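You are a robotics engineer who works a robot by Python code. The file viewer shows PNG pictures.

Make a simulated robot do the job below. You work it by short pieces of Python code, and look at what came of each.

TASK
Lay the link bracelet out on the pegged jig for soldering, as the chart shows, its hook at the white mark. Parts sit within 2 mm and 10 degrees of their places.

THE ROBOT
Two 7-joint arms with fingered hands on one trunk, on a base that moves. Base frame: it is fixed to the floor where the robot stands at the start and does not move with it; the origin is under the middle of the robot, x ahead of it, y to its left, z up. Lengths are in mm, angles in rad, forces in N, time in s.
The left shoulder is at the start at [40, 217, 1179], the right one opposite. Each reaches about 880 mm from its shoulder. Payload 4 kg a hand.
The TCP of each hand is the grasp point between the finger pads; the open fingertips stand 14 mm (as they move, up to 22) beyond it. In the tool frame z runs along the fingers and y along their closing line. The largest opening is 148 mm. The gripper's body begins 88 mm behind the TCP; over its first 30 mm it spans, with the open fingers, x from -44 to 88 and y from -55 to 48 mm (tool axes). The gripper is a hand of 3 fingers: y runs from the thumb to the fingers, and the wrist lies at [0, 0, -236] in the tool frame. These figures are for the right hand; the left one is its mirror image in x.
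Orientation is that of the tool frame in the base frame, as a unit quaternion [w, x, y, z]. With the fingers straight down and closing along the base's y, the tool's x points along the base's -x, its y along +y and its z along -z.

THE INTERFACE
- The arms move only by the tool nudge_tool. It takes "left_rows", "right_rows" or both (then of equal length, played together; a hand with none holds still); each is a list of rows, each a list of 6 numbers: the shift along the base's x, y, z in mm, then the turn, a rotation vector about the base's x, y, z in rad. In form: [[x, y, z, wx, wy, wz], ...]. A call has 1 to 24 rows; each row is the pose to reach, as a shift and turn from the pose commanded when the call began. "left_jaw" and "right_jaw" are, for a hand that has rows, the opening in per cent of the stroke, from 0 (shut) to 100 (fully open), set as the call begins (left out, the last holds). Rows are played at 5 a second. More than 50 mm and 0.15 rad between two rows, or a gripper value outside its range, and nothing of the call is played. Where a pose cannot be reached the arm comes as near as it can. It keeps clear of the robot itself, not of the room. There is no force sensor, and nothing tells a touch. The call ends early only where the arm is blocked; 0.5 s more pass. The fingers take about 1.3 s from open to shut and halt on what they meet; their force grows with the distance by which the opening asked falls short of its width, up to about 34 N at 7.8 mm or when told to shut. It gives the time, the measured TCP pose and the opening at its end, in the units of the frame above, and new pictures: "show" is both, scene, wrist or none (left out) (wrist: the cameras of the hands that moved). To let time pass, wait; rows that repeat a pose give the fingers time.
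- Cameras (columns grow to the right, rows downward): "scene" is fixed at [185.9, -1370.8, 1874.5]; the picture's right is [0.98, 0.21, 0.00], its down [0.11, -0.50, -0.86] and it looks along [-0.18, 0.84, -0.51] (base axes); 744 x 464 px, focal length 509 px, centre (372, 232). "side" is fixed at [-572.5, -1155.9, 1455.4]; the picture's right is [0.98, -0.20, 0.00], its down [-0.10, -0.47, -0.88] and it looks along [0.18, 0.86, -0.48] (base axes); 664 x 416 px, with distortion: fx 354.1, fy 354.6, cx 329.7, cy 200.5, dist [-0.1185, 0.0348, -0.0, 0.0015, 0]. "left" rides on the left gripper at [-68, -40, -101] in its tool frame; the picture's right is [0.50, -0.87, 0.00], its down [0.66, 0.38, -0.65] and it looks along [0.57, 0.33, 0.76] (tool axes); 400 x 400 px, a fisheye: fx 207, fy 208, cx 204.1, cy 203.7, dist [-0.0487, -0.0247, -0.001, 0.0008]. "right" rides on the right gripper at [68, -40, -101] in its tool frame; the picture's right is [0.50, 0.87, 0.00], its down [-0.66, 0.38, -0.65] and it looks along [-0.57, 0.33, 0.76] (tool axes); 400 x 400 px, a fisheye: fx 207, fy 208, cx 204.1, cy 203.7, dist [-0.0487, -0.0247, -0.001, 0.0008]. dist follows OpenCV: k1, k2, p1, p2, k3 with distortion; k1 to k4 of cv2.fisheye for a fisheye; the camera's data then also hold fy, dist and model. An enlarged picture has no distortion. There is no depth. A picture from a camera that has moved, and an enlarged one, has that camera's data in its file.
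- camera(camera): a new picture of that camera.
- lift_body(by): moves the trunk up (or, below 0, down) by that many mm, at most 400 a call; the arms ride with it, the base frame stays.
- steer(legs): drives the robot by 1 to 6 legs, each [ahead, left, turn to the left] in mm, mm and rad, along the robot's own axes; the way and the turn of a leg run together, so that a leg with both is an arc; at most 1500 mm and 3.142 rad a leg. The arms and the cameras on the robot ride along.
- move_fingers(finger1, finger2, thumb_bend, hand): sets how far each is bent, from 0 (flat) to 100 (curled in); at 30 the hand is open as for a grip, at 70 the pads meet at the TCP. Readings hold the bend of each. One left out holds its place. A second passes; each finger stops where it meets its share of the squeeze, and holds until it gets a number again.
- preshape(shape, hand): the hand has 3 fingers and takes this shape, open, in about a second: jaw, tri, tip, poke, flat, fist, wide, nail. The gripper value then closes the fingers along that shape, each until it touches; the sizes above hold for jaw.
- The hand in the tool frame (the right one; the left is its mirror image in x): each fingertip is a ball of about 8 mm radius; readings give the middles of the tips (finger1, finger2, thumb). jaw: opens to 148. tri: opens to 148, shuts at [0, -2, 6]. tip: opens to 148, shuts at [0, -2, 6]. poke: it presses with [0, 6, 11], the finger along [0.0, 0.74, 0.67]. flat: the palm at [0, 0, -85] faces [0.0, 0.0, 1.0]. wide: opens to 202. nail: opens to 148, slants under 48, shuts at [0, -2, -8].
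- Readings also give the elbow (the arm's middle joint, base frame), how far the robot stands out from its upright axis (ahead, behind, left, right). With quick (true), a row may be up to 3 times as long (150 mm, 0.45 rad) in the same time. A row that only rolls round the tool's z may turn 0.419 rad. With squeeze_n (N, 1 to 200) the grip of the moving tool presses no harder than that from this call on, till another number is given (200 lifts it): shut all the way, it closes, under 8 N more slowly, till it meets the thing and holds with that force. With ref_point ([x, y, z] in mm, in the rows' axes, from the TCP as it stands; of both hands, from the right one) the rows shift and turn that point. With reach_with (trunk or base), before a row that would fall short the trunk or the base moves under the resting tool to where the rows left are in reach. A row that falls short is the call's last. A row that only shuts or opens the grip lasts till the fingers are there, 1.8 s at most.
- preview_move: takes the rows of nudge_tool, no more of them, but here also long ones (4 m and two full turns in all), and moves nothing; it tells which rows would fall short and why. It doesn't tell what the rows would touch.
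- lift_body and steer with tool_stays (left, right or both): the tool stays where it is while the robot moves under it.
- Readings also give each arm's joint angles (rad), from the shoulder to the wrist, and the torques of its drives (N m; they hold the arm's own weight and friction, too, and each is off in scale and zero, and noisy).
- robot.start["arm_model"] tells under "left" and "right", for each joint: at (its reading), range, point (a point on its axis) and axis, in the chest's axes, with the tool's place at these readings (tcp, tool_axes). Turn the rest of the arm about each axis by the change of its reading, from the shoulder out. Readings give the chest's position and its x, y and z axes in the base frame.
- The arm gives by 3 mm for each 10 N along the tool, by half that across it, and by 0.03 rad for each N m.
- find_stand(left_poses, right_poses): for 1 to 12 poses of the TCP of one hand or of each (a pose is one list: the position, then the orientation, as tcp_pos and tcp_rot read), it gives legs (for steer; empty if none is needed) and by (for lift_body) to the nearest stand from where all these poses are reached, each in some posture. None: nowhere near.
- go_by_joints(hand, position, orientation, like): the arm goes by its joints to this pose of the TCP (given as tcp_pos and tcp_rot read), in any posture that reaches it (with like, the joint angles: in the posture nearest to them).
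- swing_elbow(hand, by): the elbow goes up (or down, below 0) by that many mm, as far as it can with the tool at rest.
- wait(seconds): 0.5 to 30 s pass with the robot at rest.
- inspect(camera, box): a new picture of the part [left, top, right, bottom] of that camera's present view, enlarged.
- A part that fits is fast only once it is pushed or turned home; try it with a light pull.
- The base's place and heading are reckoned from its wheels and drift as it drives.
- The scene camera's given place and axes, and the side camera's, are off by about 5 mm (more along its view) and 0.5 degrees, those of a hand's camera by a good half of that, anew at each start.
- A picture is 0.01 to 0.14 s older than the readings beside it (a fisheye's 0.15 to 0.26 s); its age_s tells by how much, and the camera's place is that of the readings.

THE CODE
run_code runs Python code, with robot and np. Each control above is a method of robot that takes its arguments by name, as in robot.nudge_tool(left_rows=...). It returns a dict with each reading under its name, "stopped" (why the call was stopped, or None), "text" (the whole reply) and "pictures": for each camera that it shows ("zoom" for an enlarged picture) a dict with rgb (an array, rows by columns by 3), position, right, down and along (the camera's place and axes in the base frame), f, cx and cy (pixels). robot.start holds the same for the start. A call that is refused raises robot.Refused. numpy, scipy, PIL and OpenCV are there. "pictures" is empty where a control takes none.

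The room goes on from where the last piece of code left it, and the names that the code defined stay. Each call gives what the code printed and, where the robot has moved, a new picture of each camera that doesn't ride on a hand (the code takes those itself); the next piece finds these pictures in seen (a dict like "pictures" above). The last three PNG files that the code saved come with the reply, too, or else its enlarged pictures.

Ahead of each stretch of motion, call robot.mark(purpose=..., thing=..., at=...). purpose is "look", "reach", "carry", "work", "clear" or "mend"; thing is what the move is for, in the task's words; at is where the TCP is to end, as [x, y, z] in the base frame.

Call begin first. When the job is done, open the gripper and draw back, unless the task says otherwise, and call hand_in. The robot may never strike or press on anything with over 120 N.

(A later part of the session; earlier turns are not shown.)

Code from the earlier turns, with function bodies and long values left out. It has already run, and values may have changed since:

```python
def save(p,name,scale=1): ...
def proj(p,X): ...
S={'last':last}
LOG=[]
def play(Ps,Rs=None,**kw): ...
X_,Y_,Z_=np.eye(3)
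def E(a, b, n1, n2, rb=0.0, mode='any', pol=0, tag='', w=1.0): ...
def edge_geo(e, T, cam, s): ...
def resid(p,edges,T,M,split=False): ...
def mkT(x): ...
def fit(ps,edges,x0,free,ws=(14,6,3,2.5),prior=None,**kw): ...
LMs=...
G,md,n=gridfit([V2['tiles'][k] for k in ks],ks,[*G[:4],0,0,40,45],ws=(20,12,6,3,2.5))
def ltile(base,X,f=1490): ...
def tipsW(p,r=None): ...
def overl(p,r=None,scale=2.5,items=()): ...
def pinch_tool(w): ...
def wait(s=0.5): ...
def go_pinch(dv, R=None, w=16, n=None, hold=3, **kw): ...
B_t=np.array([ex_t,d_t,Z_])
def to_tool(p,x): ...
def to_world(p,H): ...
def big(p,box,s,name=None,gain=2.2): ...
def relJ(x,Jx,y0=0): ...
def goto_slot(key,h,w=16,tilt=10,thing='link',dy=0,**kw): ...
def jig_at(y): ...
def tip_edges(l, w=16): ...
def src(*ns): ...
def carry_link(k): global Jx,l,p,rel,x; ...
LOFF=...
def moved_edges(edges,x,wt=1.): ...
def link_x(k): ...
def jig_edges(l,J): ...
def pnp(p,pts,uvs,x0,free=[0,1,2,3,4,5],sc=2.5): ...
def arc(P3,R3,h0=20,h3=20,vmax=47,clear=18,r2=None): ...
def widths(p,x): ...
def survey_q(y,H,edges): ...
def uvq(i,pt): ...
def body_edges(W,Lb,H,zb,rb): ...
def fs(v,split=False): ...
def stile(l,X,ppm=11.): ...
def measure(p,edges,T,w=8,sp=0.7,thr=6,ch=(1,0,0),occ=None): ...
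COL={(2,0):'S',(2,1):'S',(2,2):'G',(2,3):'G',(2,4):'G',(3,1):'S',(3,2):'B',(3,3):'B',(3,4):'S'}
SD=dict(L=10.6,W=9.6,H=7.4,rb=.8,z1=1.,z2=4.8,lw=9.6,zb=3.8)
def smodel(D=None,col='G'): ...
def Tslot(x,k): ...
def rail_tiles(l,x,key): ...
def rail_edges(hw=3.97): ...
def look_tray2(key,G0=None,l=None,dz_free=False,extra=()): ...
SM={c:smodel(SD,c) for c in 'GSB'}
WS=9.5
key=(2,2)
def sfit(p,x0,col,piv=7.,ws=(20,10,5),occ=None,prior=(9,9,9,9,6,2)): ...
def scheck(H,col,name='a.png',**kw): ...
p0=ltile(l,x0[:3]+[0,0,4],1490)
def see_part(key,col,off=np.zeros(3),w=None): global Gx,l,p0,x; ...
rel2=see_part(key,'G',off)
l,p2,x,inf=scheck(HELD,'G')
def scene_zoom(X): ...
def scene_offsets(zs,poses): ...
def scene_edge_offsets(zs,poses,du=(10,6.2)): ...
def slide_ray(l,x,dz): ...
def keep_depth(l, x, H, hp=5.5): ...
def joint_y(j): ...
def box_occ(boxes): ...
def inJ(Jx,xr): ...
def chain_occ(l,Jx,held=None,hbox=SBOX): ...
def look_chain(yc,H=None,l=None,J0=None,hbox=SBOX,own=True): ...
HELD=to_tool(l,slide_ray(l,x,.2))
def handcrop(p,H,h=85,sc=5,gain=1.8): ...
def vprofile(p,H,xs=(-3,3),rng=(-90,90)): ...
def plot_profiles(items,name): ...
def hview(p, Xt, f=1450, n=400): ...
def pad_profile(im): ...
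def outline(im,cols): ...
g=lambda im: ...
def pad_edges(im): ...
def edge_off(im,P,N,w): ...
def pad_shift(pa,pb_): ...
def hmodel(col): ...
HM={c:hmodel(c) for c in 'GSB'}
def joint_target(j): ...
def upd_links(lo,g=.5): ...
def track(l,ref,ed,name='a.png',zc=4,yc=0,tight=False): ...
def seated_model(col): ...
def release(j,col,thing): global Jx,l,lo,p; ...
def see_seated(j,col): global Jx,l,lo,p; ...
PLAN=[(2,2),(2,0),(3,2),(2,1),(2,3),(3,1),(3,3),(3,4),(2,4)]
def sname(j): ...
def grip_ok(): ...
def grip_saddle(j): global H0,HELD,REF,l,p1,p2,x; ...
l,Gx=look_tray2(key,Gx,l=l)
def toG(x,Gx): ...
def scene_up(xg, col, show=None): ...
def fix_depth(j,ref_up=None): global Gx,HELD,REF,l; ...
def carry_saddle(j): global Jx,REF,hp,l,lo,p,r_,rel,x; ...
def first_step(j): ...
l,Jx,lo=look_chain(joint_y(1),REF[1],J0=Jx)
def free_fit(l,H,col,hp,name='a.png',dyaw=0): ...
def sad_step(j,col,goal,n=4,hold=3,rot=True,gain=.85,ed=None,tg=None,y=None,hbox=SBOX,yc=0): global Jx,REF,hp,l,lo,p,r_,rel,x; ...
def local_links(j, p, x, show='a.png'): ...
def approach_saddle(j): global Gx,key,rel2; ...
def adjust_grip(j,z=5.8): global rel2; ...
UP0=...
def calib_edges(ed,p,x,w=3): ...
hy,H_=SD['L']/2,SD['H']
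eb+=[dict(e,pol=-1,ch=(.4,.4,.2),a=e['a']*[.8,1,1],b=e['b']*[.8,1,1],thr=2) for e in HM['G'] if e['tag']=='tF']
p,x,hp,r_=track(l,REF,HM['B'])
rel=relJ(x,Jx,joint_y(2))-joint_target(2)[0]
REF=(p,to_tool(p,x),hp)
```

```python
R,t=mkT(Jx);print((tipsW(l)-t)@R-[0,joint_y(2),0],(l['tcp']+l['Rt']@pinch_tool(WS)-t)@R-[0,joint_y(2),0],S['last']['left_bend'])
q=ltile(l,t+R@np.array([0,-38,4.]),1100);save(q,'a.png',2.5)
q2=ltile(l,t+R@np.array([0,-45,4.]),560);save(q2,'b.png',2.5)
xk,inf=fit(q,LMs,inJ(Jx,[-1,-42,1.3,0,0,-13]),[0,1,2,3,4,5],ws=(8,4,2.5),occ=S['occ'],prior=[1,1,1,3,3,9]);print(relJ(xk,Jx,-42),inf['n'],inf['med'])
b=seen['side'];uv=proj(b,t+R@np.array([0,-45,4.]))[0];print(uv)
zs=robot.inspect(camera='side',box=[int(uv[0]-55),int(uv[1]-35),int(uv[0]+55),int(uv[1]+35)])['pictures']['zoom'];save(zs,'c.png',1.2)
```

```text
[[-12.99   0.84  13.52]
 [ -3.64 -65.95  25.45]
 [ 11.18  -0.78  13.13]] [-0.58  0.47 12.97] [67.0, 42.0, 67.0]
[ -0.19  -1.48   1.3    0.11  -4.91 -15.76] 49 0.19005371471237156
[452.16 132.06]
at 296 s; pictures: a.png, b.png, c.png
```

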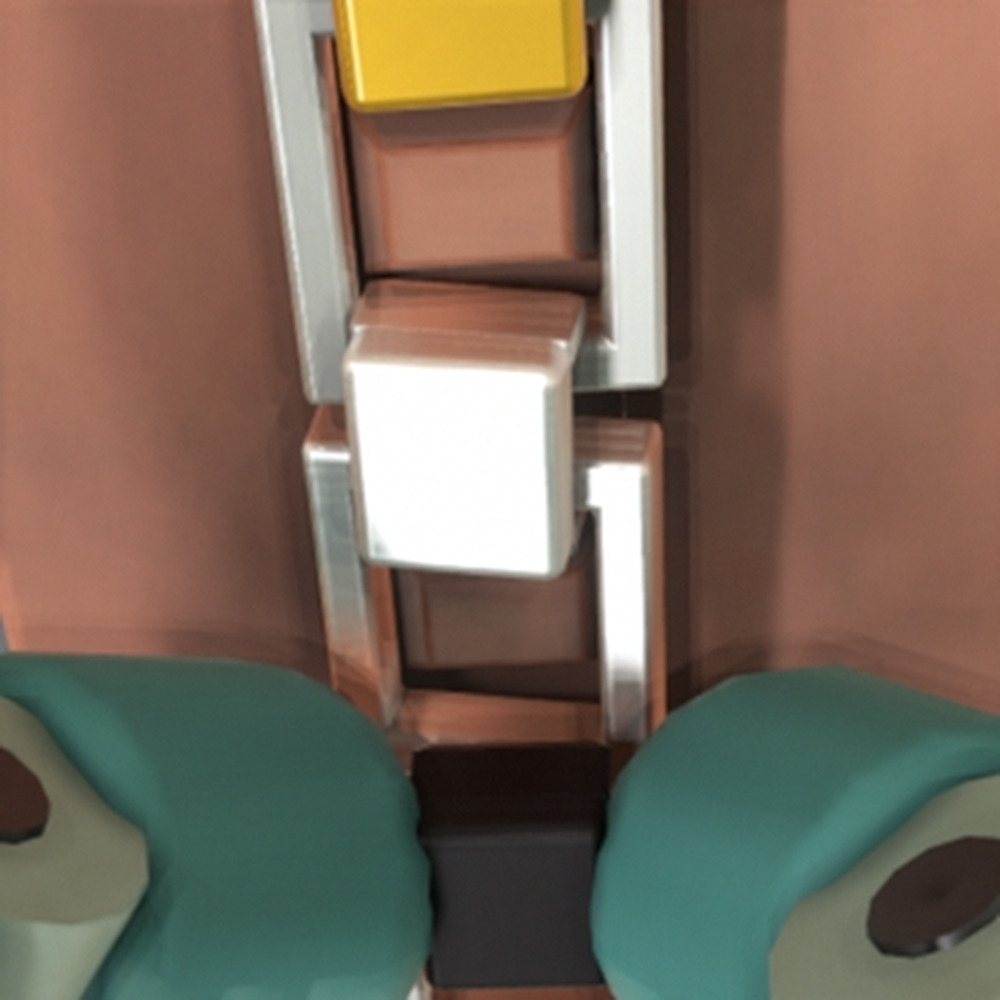

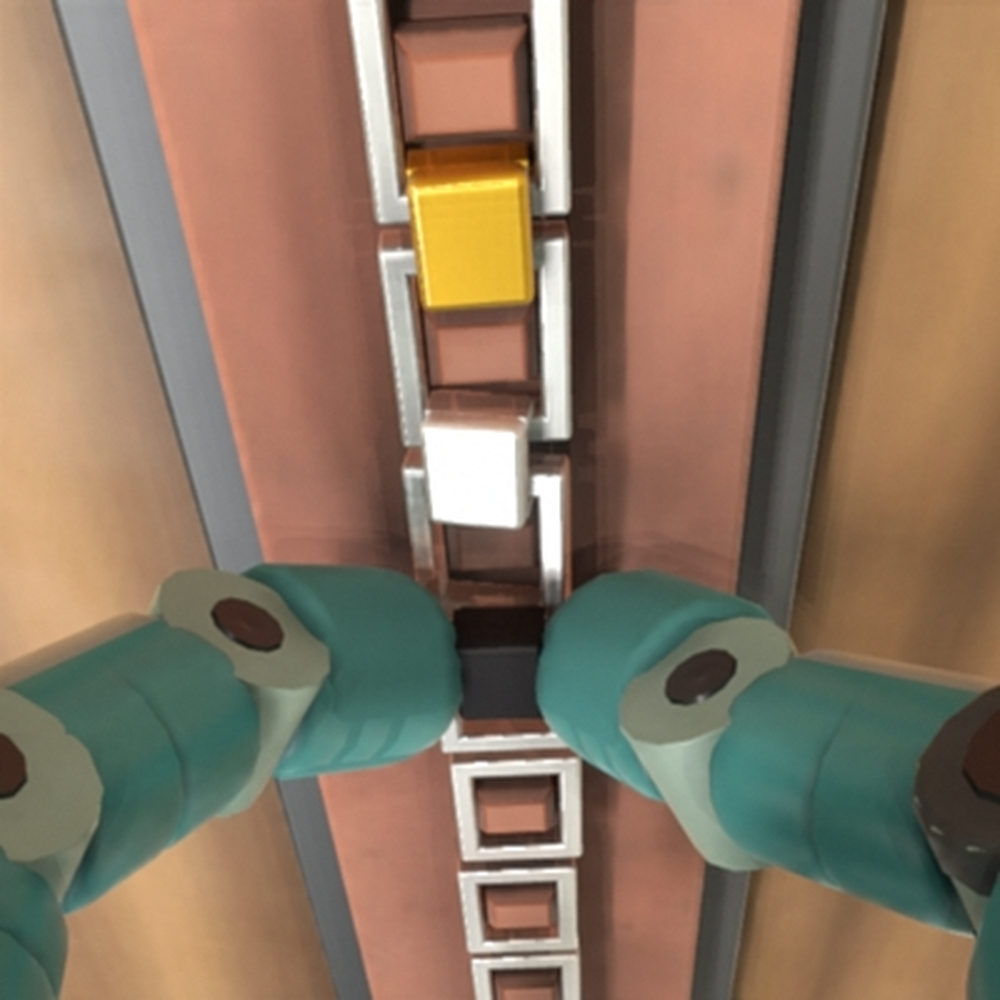

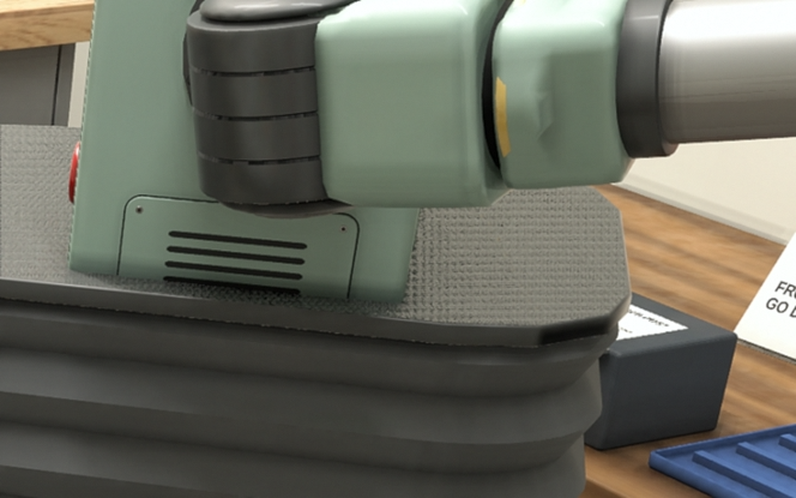

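```python
save({'rgb':big(q,(110,100,290,320),5,gain=1.3)},'a.png')
pts=[[-7.9,9.4,3.9],[7.9,9.4,3.9],[7.9,9.4,.1],[-7.9,9.4,.1],[-5.4,-6.9,0],[5.4,-6.9,0]]
uvs=[(305,452),(649,467),(661,424),(317,404),(403,688),(603,703)]
for z in(1.,1.6,2.2,3):
    xx,e=pnp(q,pts,uvs,inJ(Jx,[-1,-42,z,0,0,-13]),[0,1,3,4,5]);r_=relJ(xx,Jx,-42);Rr,tr=mkT(r_)
    print(z,r_,round(e,1),'bottom at rail edges',np.round((np.array([[sx*5.9,sy*9.5,0] for sx in(-1,1) for sy in(1,-1)])@Rr.T+tr),1).tolist())
```

```text
1.0 [-0.53 -0.69  1.   -1.01 -0.03 -9.1 ] 2.5 bottom at rail edges [[-6.2, 8.9, 0.1], [-6.5, -10.1, 0.1], [5.5, 8.7, 1.9], [5.1, -10.3, 1.9]]
1.6 [-0.5  -0.25  1.6  -0.97  0.22 -9.18] 2.9 bottom at rail edges [[-6.2, 9.3, 0.7], [-6.5, -9.7, 0.6], [5.5, 9.1, 2.6], [5.2, -9.9, 2.5]]
2.2 [-0.47  0.18  2.2  -0.93  0.46 -9.26] 3.2 bottom at rail edges [[-6.1, 9.8, 1.3], [-6.5, -9.2, 1.2], [5.5, 9.6, 3.2], [5.2, -9.4, 3.1]]
3 [-0.44  0.76  3.   -0.86  0.78 -9.37] 3.6 bottom at rail edges [[-6.1, 10.4, 2.2], [-6.4, -8.6, 1.9], [5.5, 10.2, 4.1], [5.2, -8.8, 3.8]]
at 296 s; pictures: a.png
```

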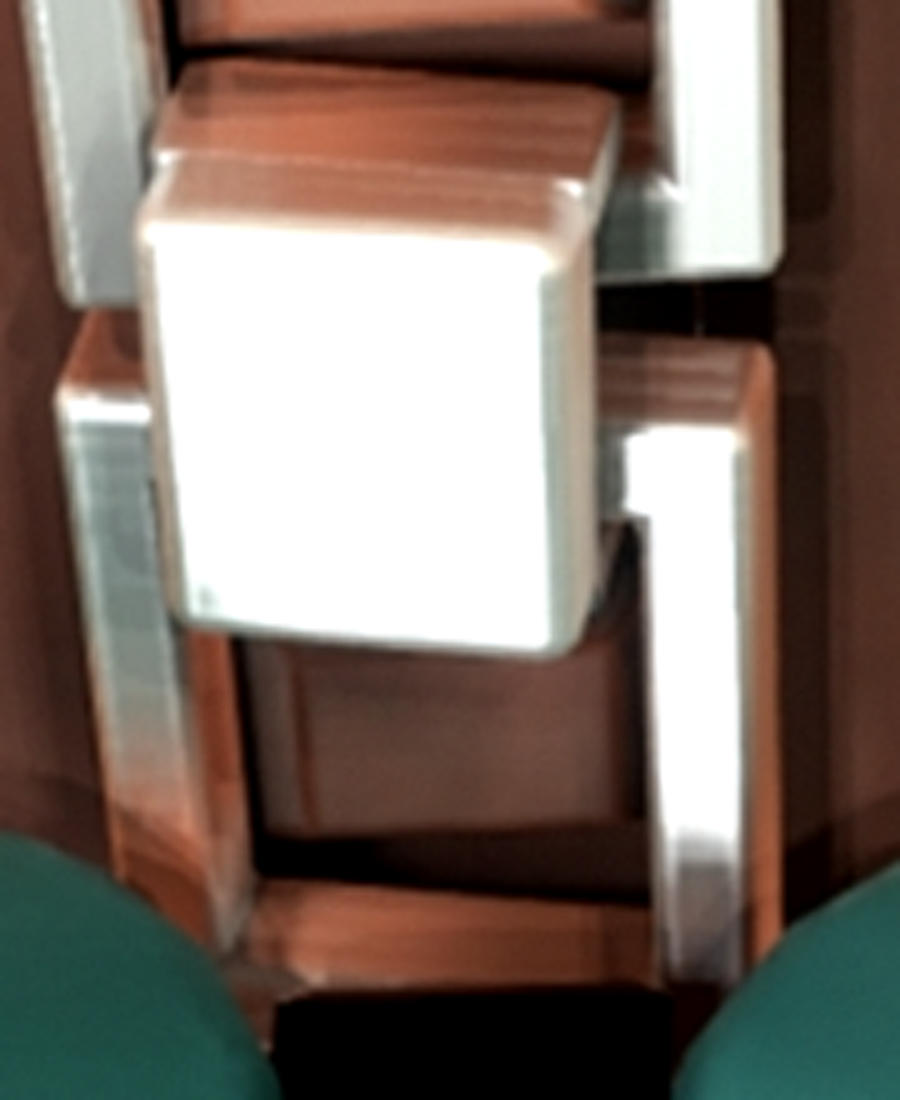

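```python
print([k for k in LOG[-1][2].keys()])
prev=None
for P,R_,r in LOG[-26:]:
    q_=np.array(r['left_joint angles']);ch=[v for k,v in r.items() if 'chest' in k][0] if any('chest' in k for k in r) else None
    if prev is not None: print(r['time'],'dP',np.round(P-prev[0],1),'dq',np.round((q_-prev[1])*1000).astype(int),'elbow',np.round(np.array(r['left_elbow'])-prev[2]),r.get('trunk travel left (down, up)'),'err',np.round(np.array(r['left_tcp_pos'])-P,1))
    prev=(P,q_,np.array(r['left_elbow']))
print(LOG[-1][2]['text'][-700:])
```

```text
['stopped', 'text', 'time', 'left_tcp_pos', 'left_tcp_rot', 'left_finger_gap', 'left_shape', 'left_bend', 'left_fingertips', 'left_joint angles', 'left_joint torques', 'left_elbow', 'right_tcp_pos', 'right_tcp_rot', 'right_finger_gap', 'right_shape', 'right_bend', 'right_fingertips', 'right_joint angles', 'right_joint torques', 'right_elbow', "left joints allow a turn about the tool's z of", 'trunk travel left (down, up)', 'robot x, y, heading', 'stands out', 'chest position', 'chest axes', 'pictures']
228.6 dP [-0.1  0.3 -6.4] dq [  7  -9 -21  -7  11 -12 -10] elbow [ 2.  3. -1.] [-350.0, 156.0] err [-2.6 -0.2  2.3]
234.0 dP [  80.4 -367.9   -4.9] dq [ -173 -1010  1012   203 -1756  1206  1126] elbow [ 180. -181. -233.] [-350.0, 156.0] err [-1.3 -2.8  1.8]
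235.5 dP [ 0.8  0.5 -9.3] dq [-19  -4   2 -14  -4 -25  -2] elbow [-2. -1. -5.] [-350.0, 156.0] err [-2.6 -1.   1.7]
239.9 dP [0.  0.  3.2] dq [7 4 0 3 4 7 0] elbow [2. 0. 3.] [-350.0, 156.0] err [-1.5  0.3  1. ]
242.6 dP [-0.6 -1.9 -5.3] dq [-5 -9 -4 -5 -7 -8  2] elbow [-1. -3. -0.] [-350.0, 156.0] err [-1.2 -0.2  1. ]
243.7 dP [ 0.   0.  -1.2] dq [-6 -2  0  2 -2 -4  3] elbow [-0.  1. -1.] [-350.0, 156.0] err [-3.2 -0.9  1.7]
247.6 dP [0.  0.  3.6] dq [ 9  2 -1  2  4  9 -2] elbow [ 1.  0. -1.] [-350.0, 156.0] err [-1.6 -1.1  1.6]
251.9 dP [-115.4  542.9   31.9] dq [  157  1053 -1058  -568  1584  -890 -1415] elbow [-190.  185.  247.] [-350.0, 156.0] err [-1.3 -0.1  1.7]
253.4 dP [ -1.   -1.1 -13.2] dq [ 42 -16 -59 -12  39 -28 -26] elbow [  1.  -1. -12.] [-350.0, 156.0] err [-2.8 -0.3  0.8]
254.5 dP [ 0.4 -0.4 -0.4] dq [ 0 -4 -2 -2  0 -2  0] elbow [0. 0. 0.] [-350.0, 156.0] err [-2.6 -0.6  1.3]
260.7 dP [ 131.8 -628.8  -10.6] dq [   82 -1188   838   416 -1580   862  1564] elbow [ 228. -260. -216.] [-350.0, 156.0] err [-1.  -0.4  2.8]
262.2 dP [ -0.1   0.2 -12.3] dq [-26  -9   0 -18  -7 -29   3] elbow [-6.  1. -7.] [-350.0, 156.0] err [-1.9 -1.9  1.8]
263.3 dP [-0.1  0.4  1.8] dq [0 4 0 7 2 3 2] elbow [ 2. -2.  2.] [-350.0, 156.0] err [-2.4 -1.6  0.2]
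267.0 dP [0.  0.  3.6] dq [9 1 0 6 2 9 0] elbow [2. 1. 0.] [-350.0, 156.0] err [-3.  -1.8  0.2]
271.5 dP [-126.8  608.7   29.7] dq [   -9  1231  -782  -309  1420  -820 -1318] elbow [-238.  263.  228.] [-350.0, 156.0] err [-3.4 -1.9 -0.2]
273.5 dP [  0.7   0.4 -10.7] dq [ 30 -25 -46 -37  37  -4 -30] elbow [  4.  -1. -11.] [-350.0, 156.0] err [-1.3 -1.6  0.8]
275.4 dP [-1.   0.3  0.9] dq [  61  -19  -50  -94   65  110 -225] elbow [  2.   3. -10.] [-350.0, 156.0] err [-1.7 -0.1  1.2]
276.5 dP [-0.3  0.4 -0.4] dq [0 0 0 0 0 0 0] elbow [0. 0. 0.] [-350.0, 156.0] err [-1.4 -0.4  1.6]
277.6 dP [-0.4  0.4 -0.4] dq [ 2  0 -4  2  1 -3  0] elbow [0. 0. 0.] [-350.0, 156.0] err [-2.5 -1.8  1.2]
283.3 dP [ 151.6 -515.   -13. ] dq [ -152  -968   941   453 -1375   626  1444] elbow [ 215. -187. -178.] [-350.0, 156.0] err [-2.4 -0.1  2.7]
284.8 dP [  0.4  -0.  -10.9] dq [-23  -9   0 -15  -5 -28   3] elbow [-8. -4. -6.] [-350.0, 156.0] err [-3.7 -1.3  1.2]
285.9 dP [0.5 0.2 1.8] dq [ 5  0  0  0  2  4 -3] elbow [ 6.  1. -3.] [-350.0, 156.0] err [-2.  -1.   0.9]
289.6 dP [0.  0.  3.6] dq [7 2 0 3 0 8 0] elbow [-0.  0.  6.] [-350.0, 156.0] err [-2.2 -1.2  0.2]
293.7 dP [-147.1  493.    30.4] dq [   39  1035  -791  -223  1240  -759 -1158] elbow [-224.  186.  204.] [-350.0, 156.0] err [-2.3 -0.4  1.6]
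295.7 dP [ -0.    0.  -11.6] dq [ 28 -18 -45 -23  28 -15 -41] elbow [ 8.  3. -6.] [-350.0, 156.0] err [-1.5 -0.8  1.6]
060.8]
right_tcp_rot: [-0.001, 0.273, 0.962, 0.001]
right_finger_gap: 147.8
right_shape: jaw
right_bend: [30.0, 30.0, 30.0]
right_fingertips: [[71.4, 41.4, 6.4], [-71.5, 41.0, 6.5], [0.6, -81.4, 5.7]]
right_joint angles: [1.772, 0.367, -1.449, 1.784, -2.075, 2.128, 2.288]
right_joint torques: [17.26, -0.75, 6.61, -0.04, -0.12, -0.07, -0.13]
right_elbow: [232.7, -399.4, 1251.5]
left joints allow a turn about the tool's z of: [3.142, -4.363]
trunk travel left (down, up): [-350.0, 156.0]
robot x, y, heading: [72.0, 75.4, -0.546]
stands out: [532.0, 276.0, 796.0, 377.0]
chest position: [74.1, 75.5, 1177.1]
chest axes: [[0.8531, -0.5218, -0.0025], [0.5218, 0.8531, -0.0019], [0.0031, 0.0003, 1.0]]
at 296 s; pictures: none, as the robot has not moved
```

```python
wait(0.5)
l,Jx,lo=look_chain(joint_y(2),REF[1],J0=Jx);R,t=mkT(Jx);p,x,hp,r_=track(l,REF,HM['B'],tight=True);rel=relJ(x,Jx,joint_y(2))-joint_target(2)[0];print(rel)
q=ltile(l,t+R@np.array([0,-38,4.]),1100);save(q,'b.png',2.5)
```

```text
t 296.6 bend [67.0, 42.0, 66.0] tips [[-11.3, 6.6, 5.8], [0.8, -15.2, 5.6]] dist 24.93 [528.1, 612.2, 847.8]
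L0 [-0.2  -0.46  0.13] n76  L1 [-0.29 -0.03 -0.04] n56  L2 [-0.59 -0.34 -0.13] n40  L4 [ 0.4   0.28 -0.28] n109  L5 [-0.41 -0.01  0.3 ] n117
chain [516.02 668.55 828.04  11.74   0.04   0.05] 652 0.14
pads [[0.9, 0.9], [2.1, -2.2]] in hand dx dz yaw pitch roll [-0.   -0.39  0.05  0.03  0.02] pinch height 6.61 {'band': (-0.0, 11), 'tF': (-0.4, 8)}
[-0.05  0.26  6.71 -0.12 -0.2  -0.13]
at 297 s; pictures: scene, side, a.png, b.png
```

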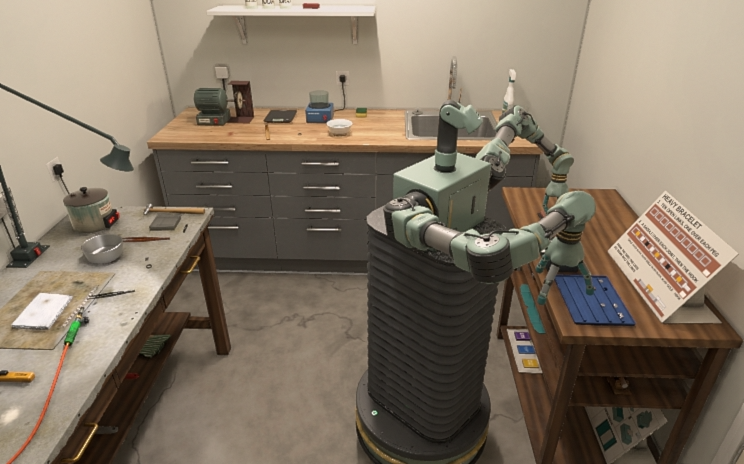

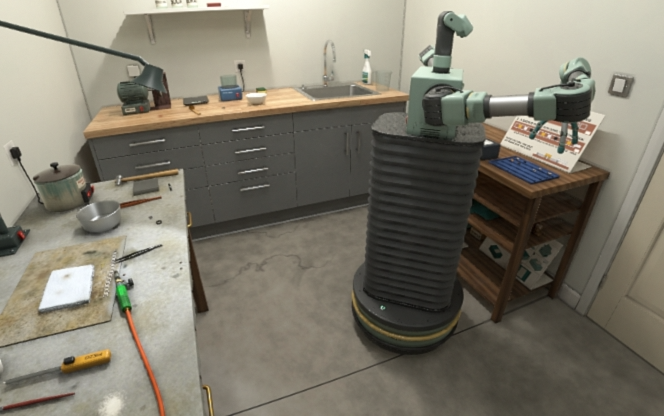

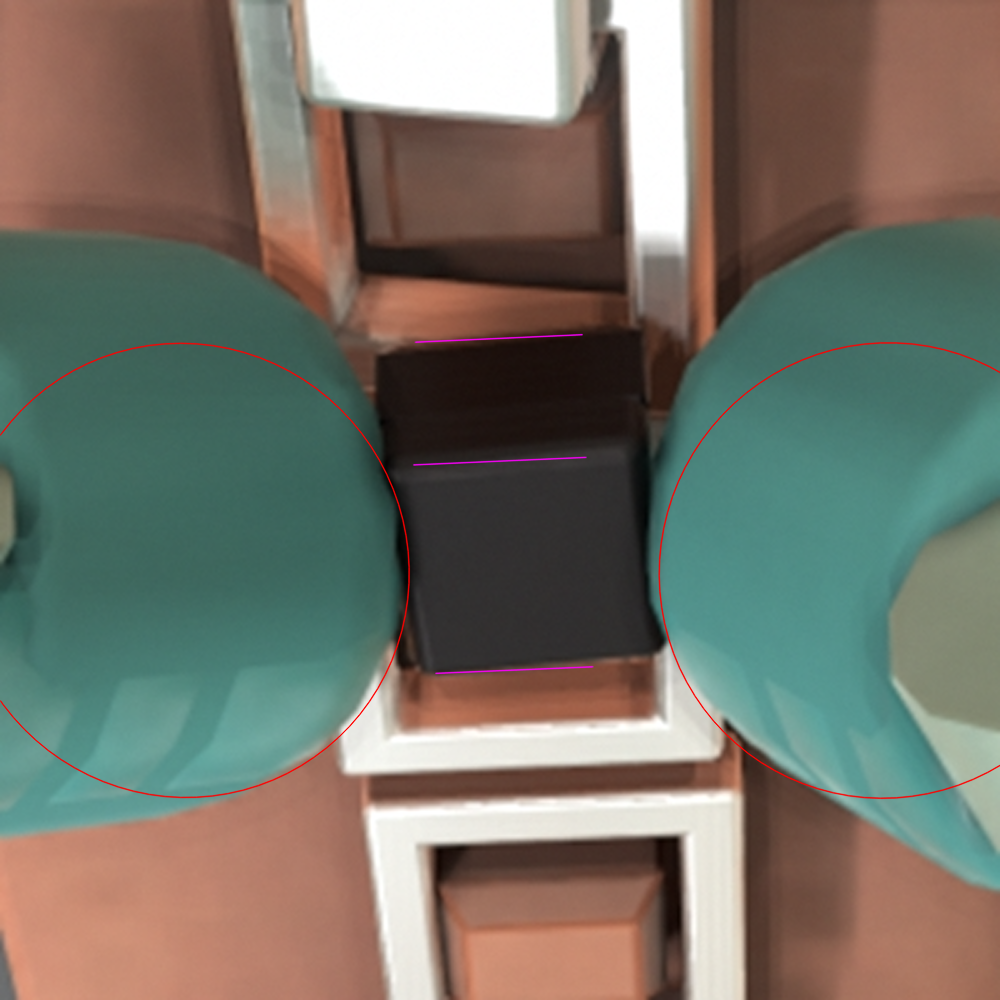

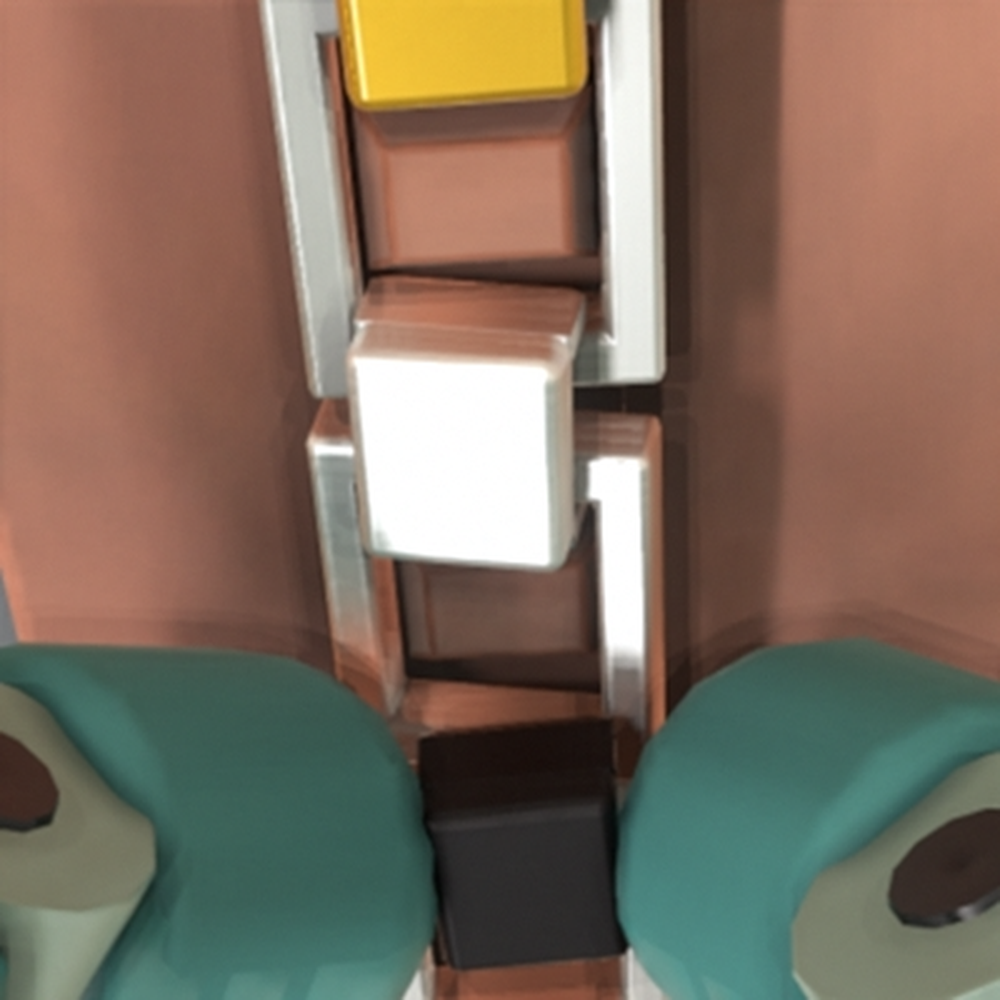

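```python
robot.mark(purpose='mend',thing='third link: stroke it off the rib',at=[float(v) for v in l['tcp']-[0,0,1]])
P=S['P'].copy();Rj=mkT(Jx)[0]
play([P+Rj@np.array(d) for d in[(0,-.8,0),(0,-1.5,-.2),(0,-1.6,-.7),(0,-1.3,-1.1),(0,-.6,-1.1),(0,0,-1.1),(0,0,-1.1),(0,0,-1.1),(0,0,-1.1)]],squeeze_n=6)
l,Jx,lo=look_chain(joint_y(2),REF[1],J0=Jx);R,t=mkT(Jx);p,x,hp,r_=track(l,REF,HM['B'],tight=True);rel=relJ(x,Jx,joint_y(2))-joint_target(2)[0];print(rel,S['last']['left_fingertips'],tip_edges(l,WS))
q=ltile(l,t+R@np.array([0,-38,4.]),1100);save(q,'b.png',2.5)
```

```text
t 298.7 stopped None tcp [529.4 611.1 846.6] err [-0.19 -1.88  1.52] rot err deg [ 0.    0.09 -0.07]
L0 [-0.17 -0.28  0.01] n86  L1 [-0.46 -0.12 -0.51] n57  L2 [0.2  0.22 1.11] n37  L3 [-0.4   0.11 -0.72] n31  L4 [ 0.43  0.35 -0.44] n109  L5 [-0.39  0.03  0.24] n134
chain [514.73 669.38 828.1   11.8   -0.04   0.04] 684 0.16
pads [[-0.6, -2.8], [6.1, -3.5]] in hand dx dz yaw pitch roll [-0.   -0.17  0.    0.    0.  ] pinch height 6.40 {'tip': (0.1, 3)}
[ 0.67 -0.42  4.6  -0.16 -0.17 -0.09] [[-11.4, 7.0, 7.1], [51.9, 29.8, 5.9], [0.0, -13.8, 6.0]] [[-3.61 -0.84]
 [ 3.93 -0.78]]
at 299 s; pictures: scene, side, a.png, b.png
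```

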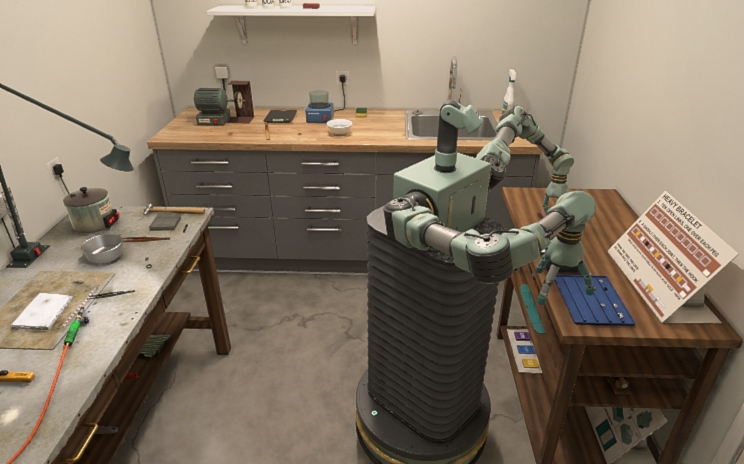

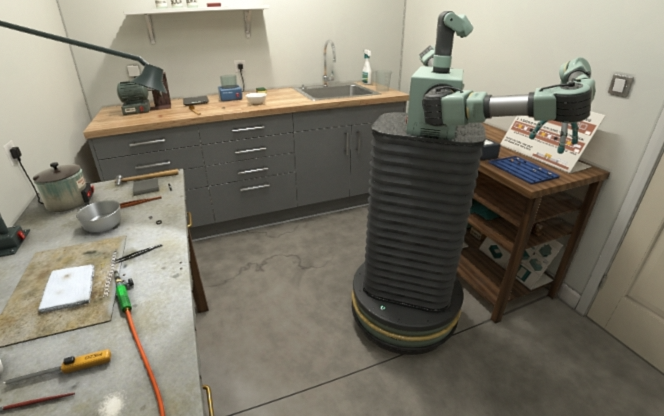

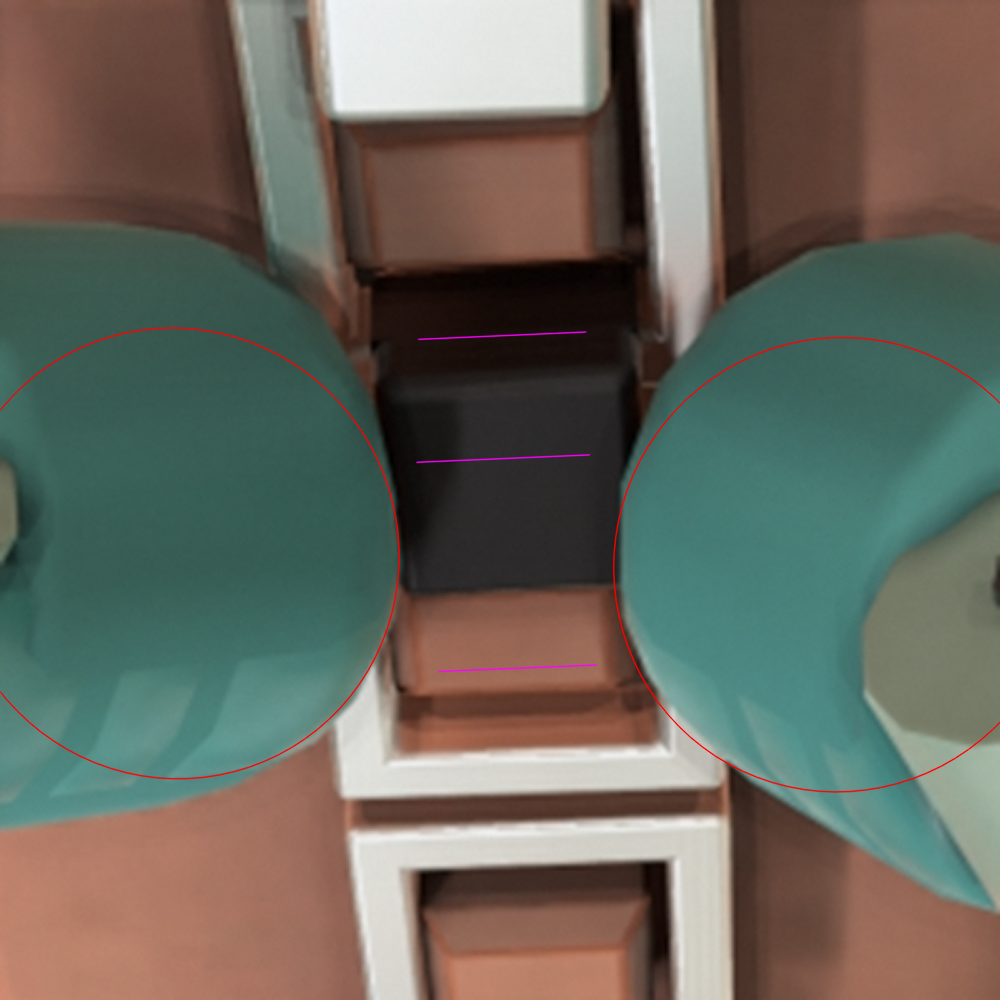

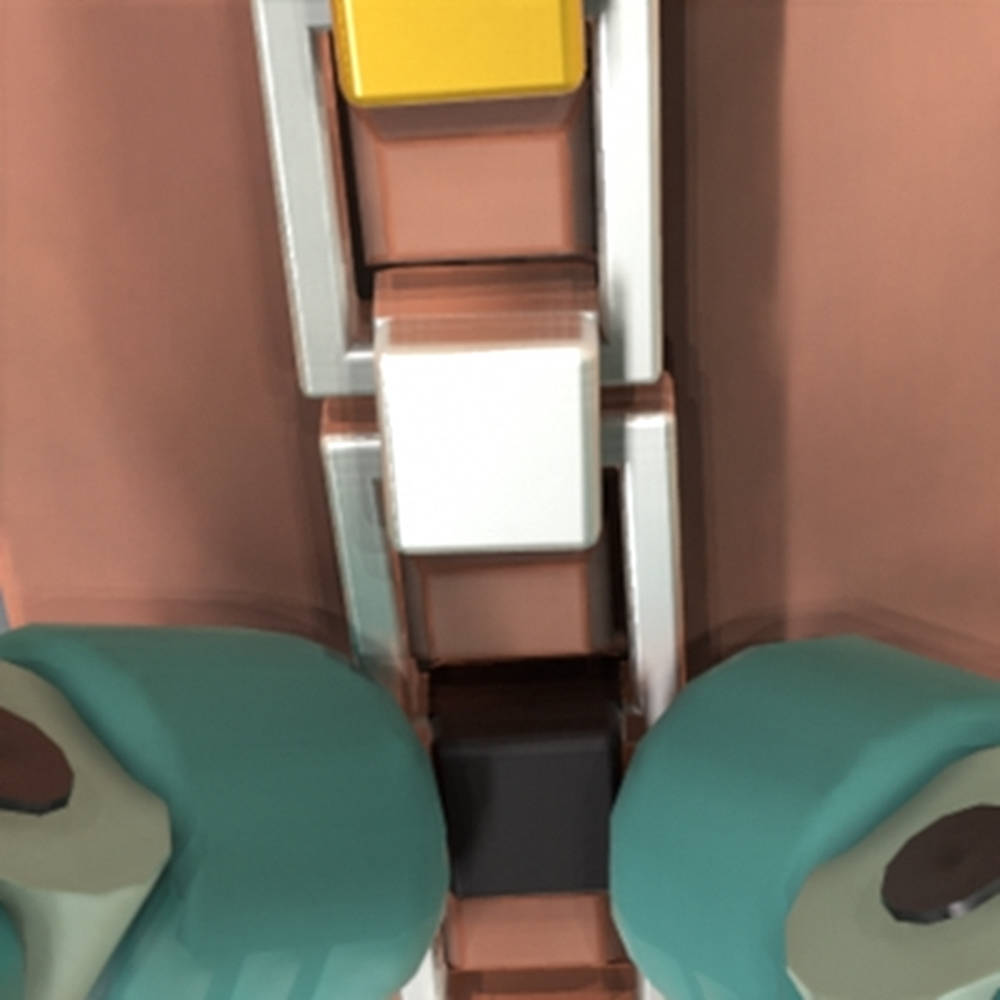

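```python
def seated_model(col):
    hy,H=SD['L']/2,SD['H'];o=[dict(e) for e in SM[col] if e['tag'] in('tF','tL','tR')]
    if col!='B': e=E([-3.2,hy-.28,H-.11],[3.2,hy-.28,H-.11],Z_,Y_,0.,'any',2,'band');e['sp']=.5;e['thr']=2;o.append(e)
    else: o+=[e for e in HM['B'] if e['tag']=='band']
    return o
xs=release(2,'B',sname(2))
R,t=mkT(Jx);q=ltile(l,t+R@np.array([0,-40,4.]),1000);save(q,'b.png',2.5)
for k in(1,2,3):
    xk,inf=fit(S['TK'][k],LMs,inJ(Jx,link_x(k)),[0,1,3,4,5],ws=(7,4,2.5),occ=S['occ'],prior=[1,1,1,3,3,3]);print(k,relJ(xk,Jx,-21*k),inf['n'],inf['med'])
```

```text
t 299.9 None bend [64.0, 42.0, 64.0] tips [[-16.5, 9.9, 5.9], [0.2, -19.0, 5.8]] dist 33.38
L0 [-0.17 -0.45  0.18] n78  L1 [-0.25 -0.01 -0.23] n57  L2 [0.17 0.26 1.04] n47  L3 [ 0.31  0.07 -0.89] n58  L4 [ 0.37  0.34 -0.03] n117  L5 [-0.45  0.14  0.32] n117
chain [515.31 669.16 828.62  11.84  -0.02   0.11] 686 0.16
seated [ 0.92 -0.51  0.3   2.18 -0.   -0.  ] 33 0.33 {'tL': (-0.0, 11), 'tF': (-0.3, 10), 'band': (-0.2, 12)}
1 [ 0.03 -0.47  0.   -0.53  1.99 -6.61] 66 0.1070061430595492
2 [ 0.05  0.06  0.    1.17 -0.62  2.29] 48 0.21270801169829612
3 [ 0.53  0.32  0.    0.04 -2.83 -0.9 ] 68 0.20273575366537144
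at 300 s; pictures: scene, side, a.png, b.png
```

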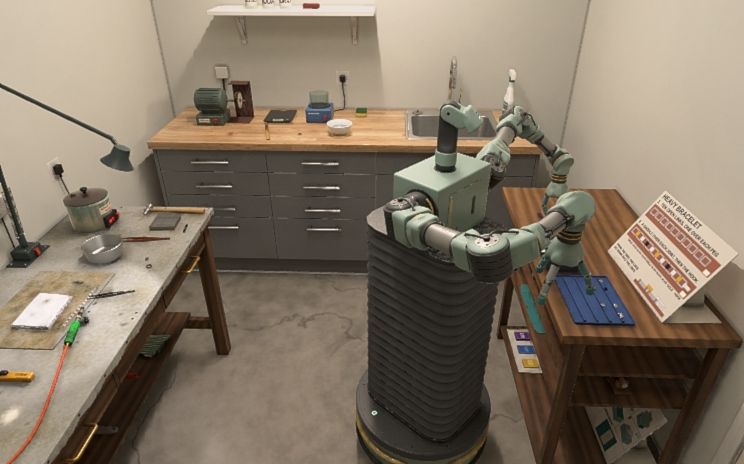

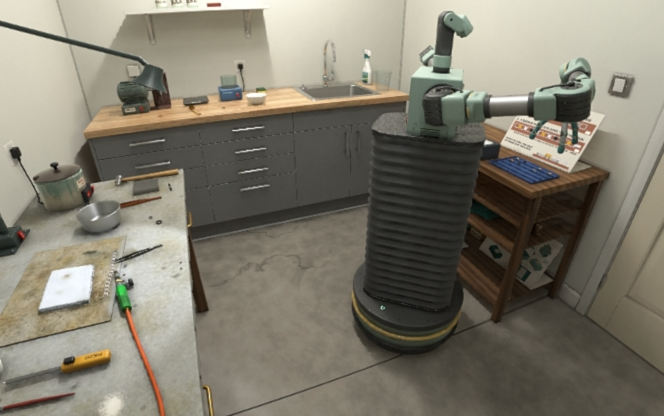

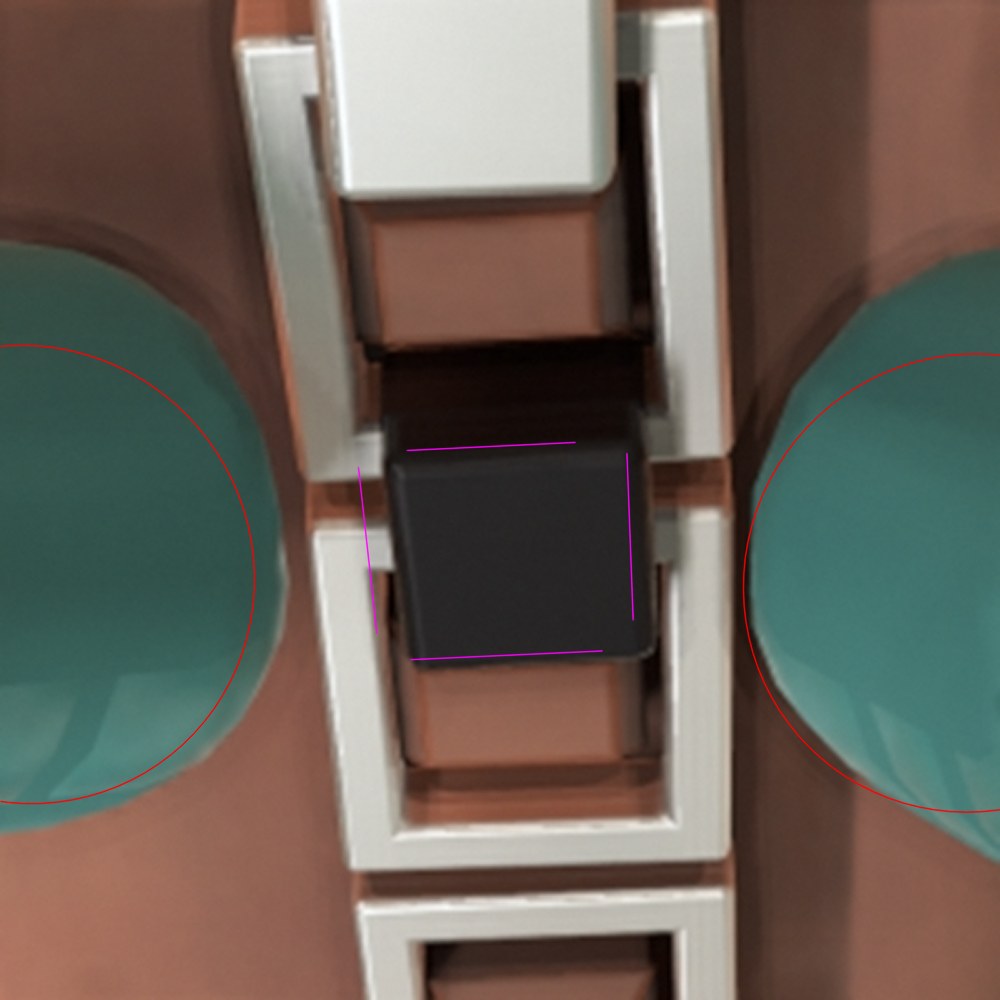

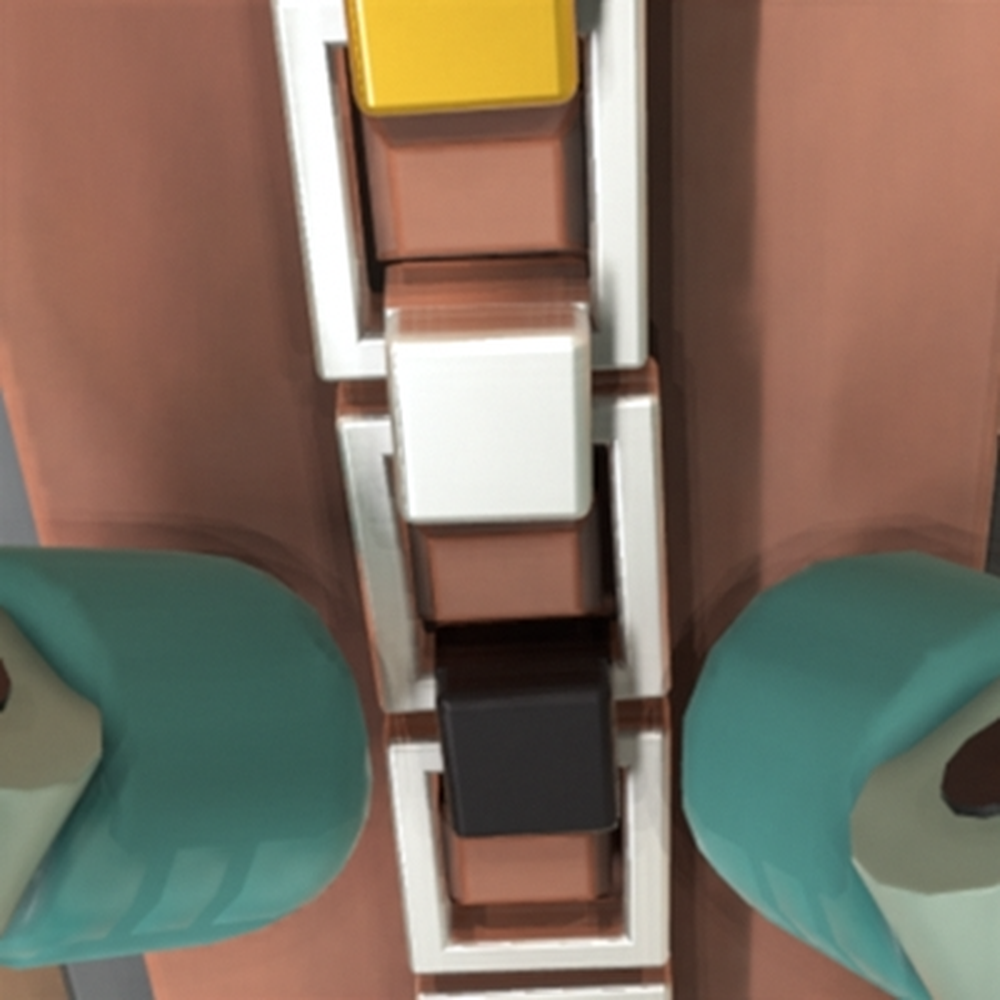

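```python
LOFF.update({1:(-.3,-.1,-.2),2:(.2,.25,1.1),3:(.35,.14,-.5),4:(.38,.33,0.),5:(-.4,.05,.25)})
GRIPS=[]
def approach_saddle(j):
    global Gx,key,rel2,UP0
    key=PLAN[j];col=COL[key]
    r=goto_slot(key,16,w=WS,thing=sname(j),squeeze_n=3);Gx=G.copy()
    rel=see_part(key,col);assert np.abs(rel[:2]).max()<3.5 and 12<rel[2]<20
    S['toff']=S['toff']-.4*(rel-[0,0,16])@B_t;oh=S['P'][2]-rel[2]
    cmd=-rel*.7;cmd[2]=5.35+817.55+.35*(oh-816.6)-S['P'][2];go_pinch(cmd@B_t,w=WS,n=5,hold=3)
    rel2=see_part(key,col);print('move err',rel2-rel-cmd);GRIPS.append((key,oh,S['P'][2]-rel2[2]));print(GRIPS[-1])
    UP0=scene_up(toG(x,Gx),col);print(UP0)
    save({'rgb':overl(p0,items=[(SM[col],mkT(x),(255,0,255))])},'a.png')
def grip_ok(): return 4.5<rel2[2]<6.15 and abs(rel2[0])<1.1 and abs(rel2[1])<1.2
approach_saddle(3)
if grip_ok(): grip_saddle(3)
```

```text
arc len 609 rows 17 step 46 up 100 110 part clear 22 top 918
t 304.2 stopped None tcp [643.   66.4 833.4] err [-1.51 -2.01  0.81] rot err deg [ 0.09  0.33 -0.17]
tray [569.84  15.57 810.23  10.34   0.17  -0.13] dz -0.00 0.2 407
part off [ 0.02 -0.02  0.  ] -0.014951140465502277 71 0.14 pinch rel [-0.57 -0.92 14.64]
t 305.9 stopped None tcp [642.1  67.9 823.5] err [-2.7  -1.21  0.13] rot err deg [ 0.09  0.33 -0.17]
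tray [571.44  16.54 809.63  10.28  -0.06  -0.11] dz -0.00 0.23 388
part off [-0.01  0.02  0.  ] -0.047355203296962856 71 0.14 pinch rel [-0.    0.34  6.18]
move err [0.17 0.62 0.76]
((2, 1), np.float64(817.9524927012484), np.float64(817.1924385976441))
(0.05483930388829968, {'tF': 0.17, 'tN': 0.16})
at 306 s; pictures: scene, side, a.png
```

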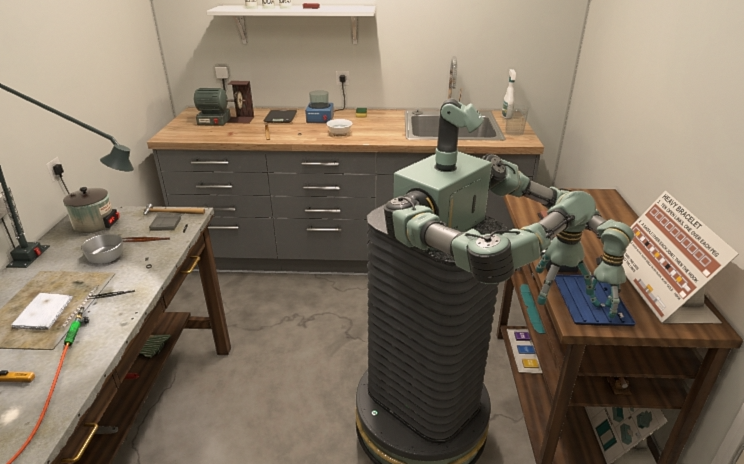

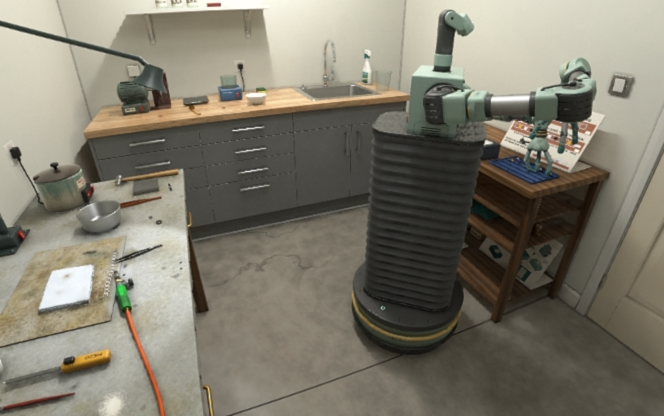

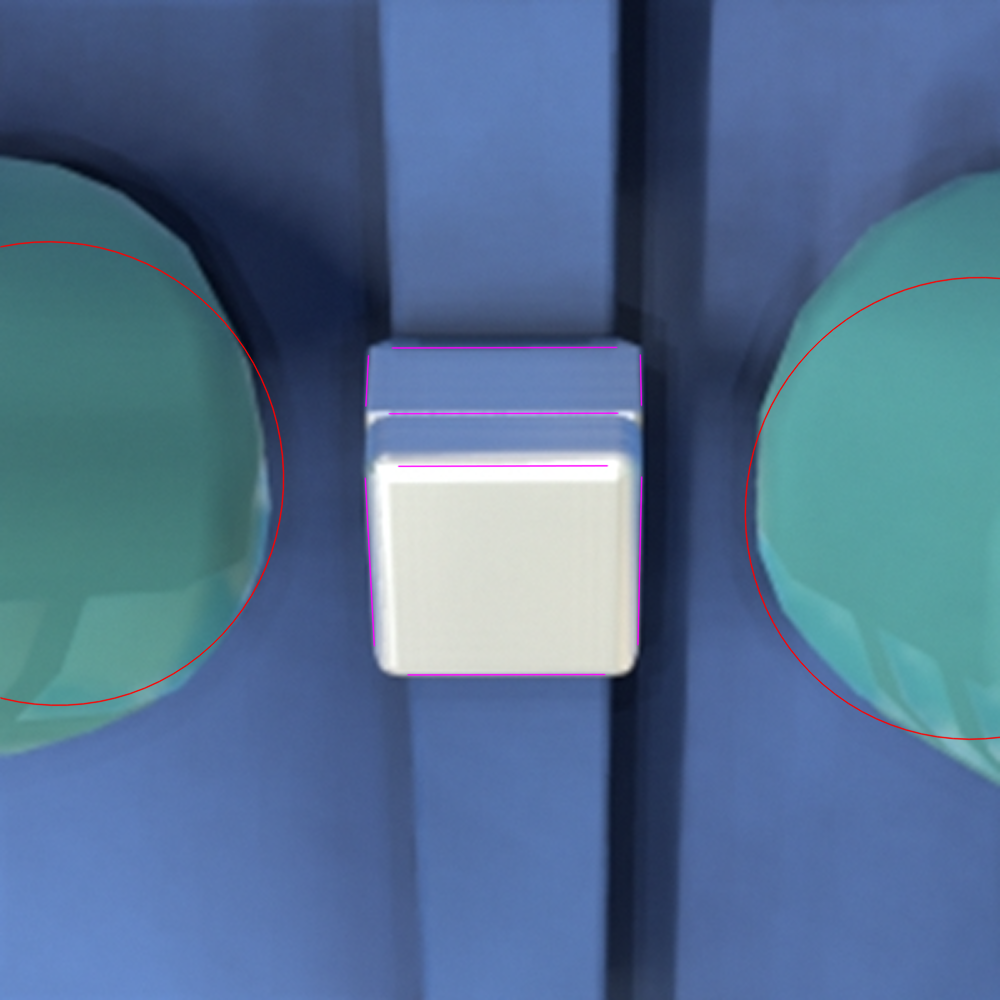

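```python
def grip_ok(): return 4.5<rel2[2]<6.25 and abs(rel2[0])<1.1 and abs(rel2[1])<1.2
grip_saddle(3);fix_depth(3,UP0[0]);print(REF[2],tip_edges(l,WS))
```

```text
t 307.3 None bend [66.0, 42.0, 67.0] tips [[-14.3, 7.8, 6.0], [0.4, -14.1, 5.8]] dist 26.38
t 308.3 bend [67.0, 42.0, 67.0] tips [[-11.6, 7.5, 6.1], [0.4, -14.1, 5.8]] dist 24.71 [642.2, 68.0, 823.6]
held moved: tips [ 0.12 -0.24 -0.  ] top [ 0.1  -0.21 -0.  ] [ 0.74 -0.25 -0.16] 50 0.1 {'tL': (-0.1, 1), 'tF': (-0.1, 10), 'legB': (-0.3, 11), 'legT': (-0.1, 11), 'legVL': (0.1, 6), 'legVR': (0.1, 6)}
t 310.1 stopped None tcp [642.8  67.9 828.9] err [-2.   -1.21  1.93] rot err deg [ 0.09  0.33 -0.17]
held moved: tips [ 0.45 -0.18 -0.  ] top [ 0.48 -0.27 -0.  ] [2.94 0.68 0.17] 44 0.18 {'tL': (-0.3, 1), 'tF': (0.1, 10), 'legB': (0.3, 11), 'legT': (0.1, 11), 'legVL': (0.1, 6)}
pinch height 6.180933847792744 6.264624274637322 pads [[5.2, 5.6], [4.4, 0.2]] tilt [ 3.63  0.5  -0.01]
tray [570.39  15.47 809.72  10.3   -0.1   -0.16] dz 0.00 0.24 333
scene 0.6190805598033429 {'tF': 0.31, 'tN': 0.31} depth fix 0.17912420822699782
6.079237328878424 [[-3.85 -1.68]
 [ 4.42 -0.24]]
at 310 s; pictures: scene, side, a.png, b.png, c.png
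```

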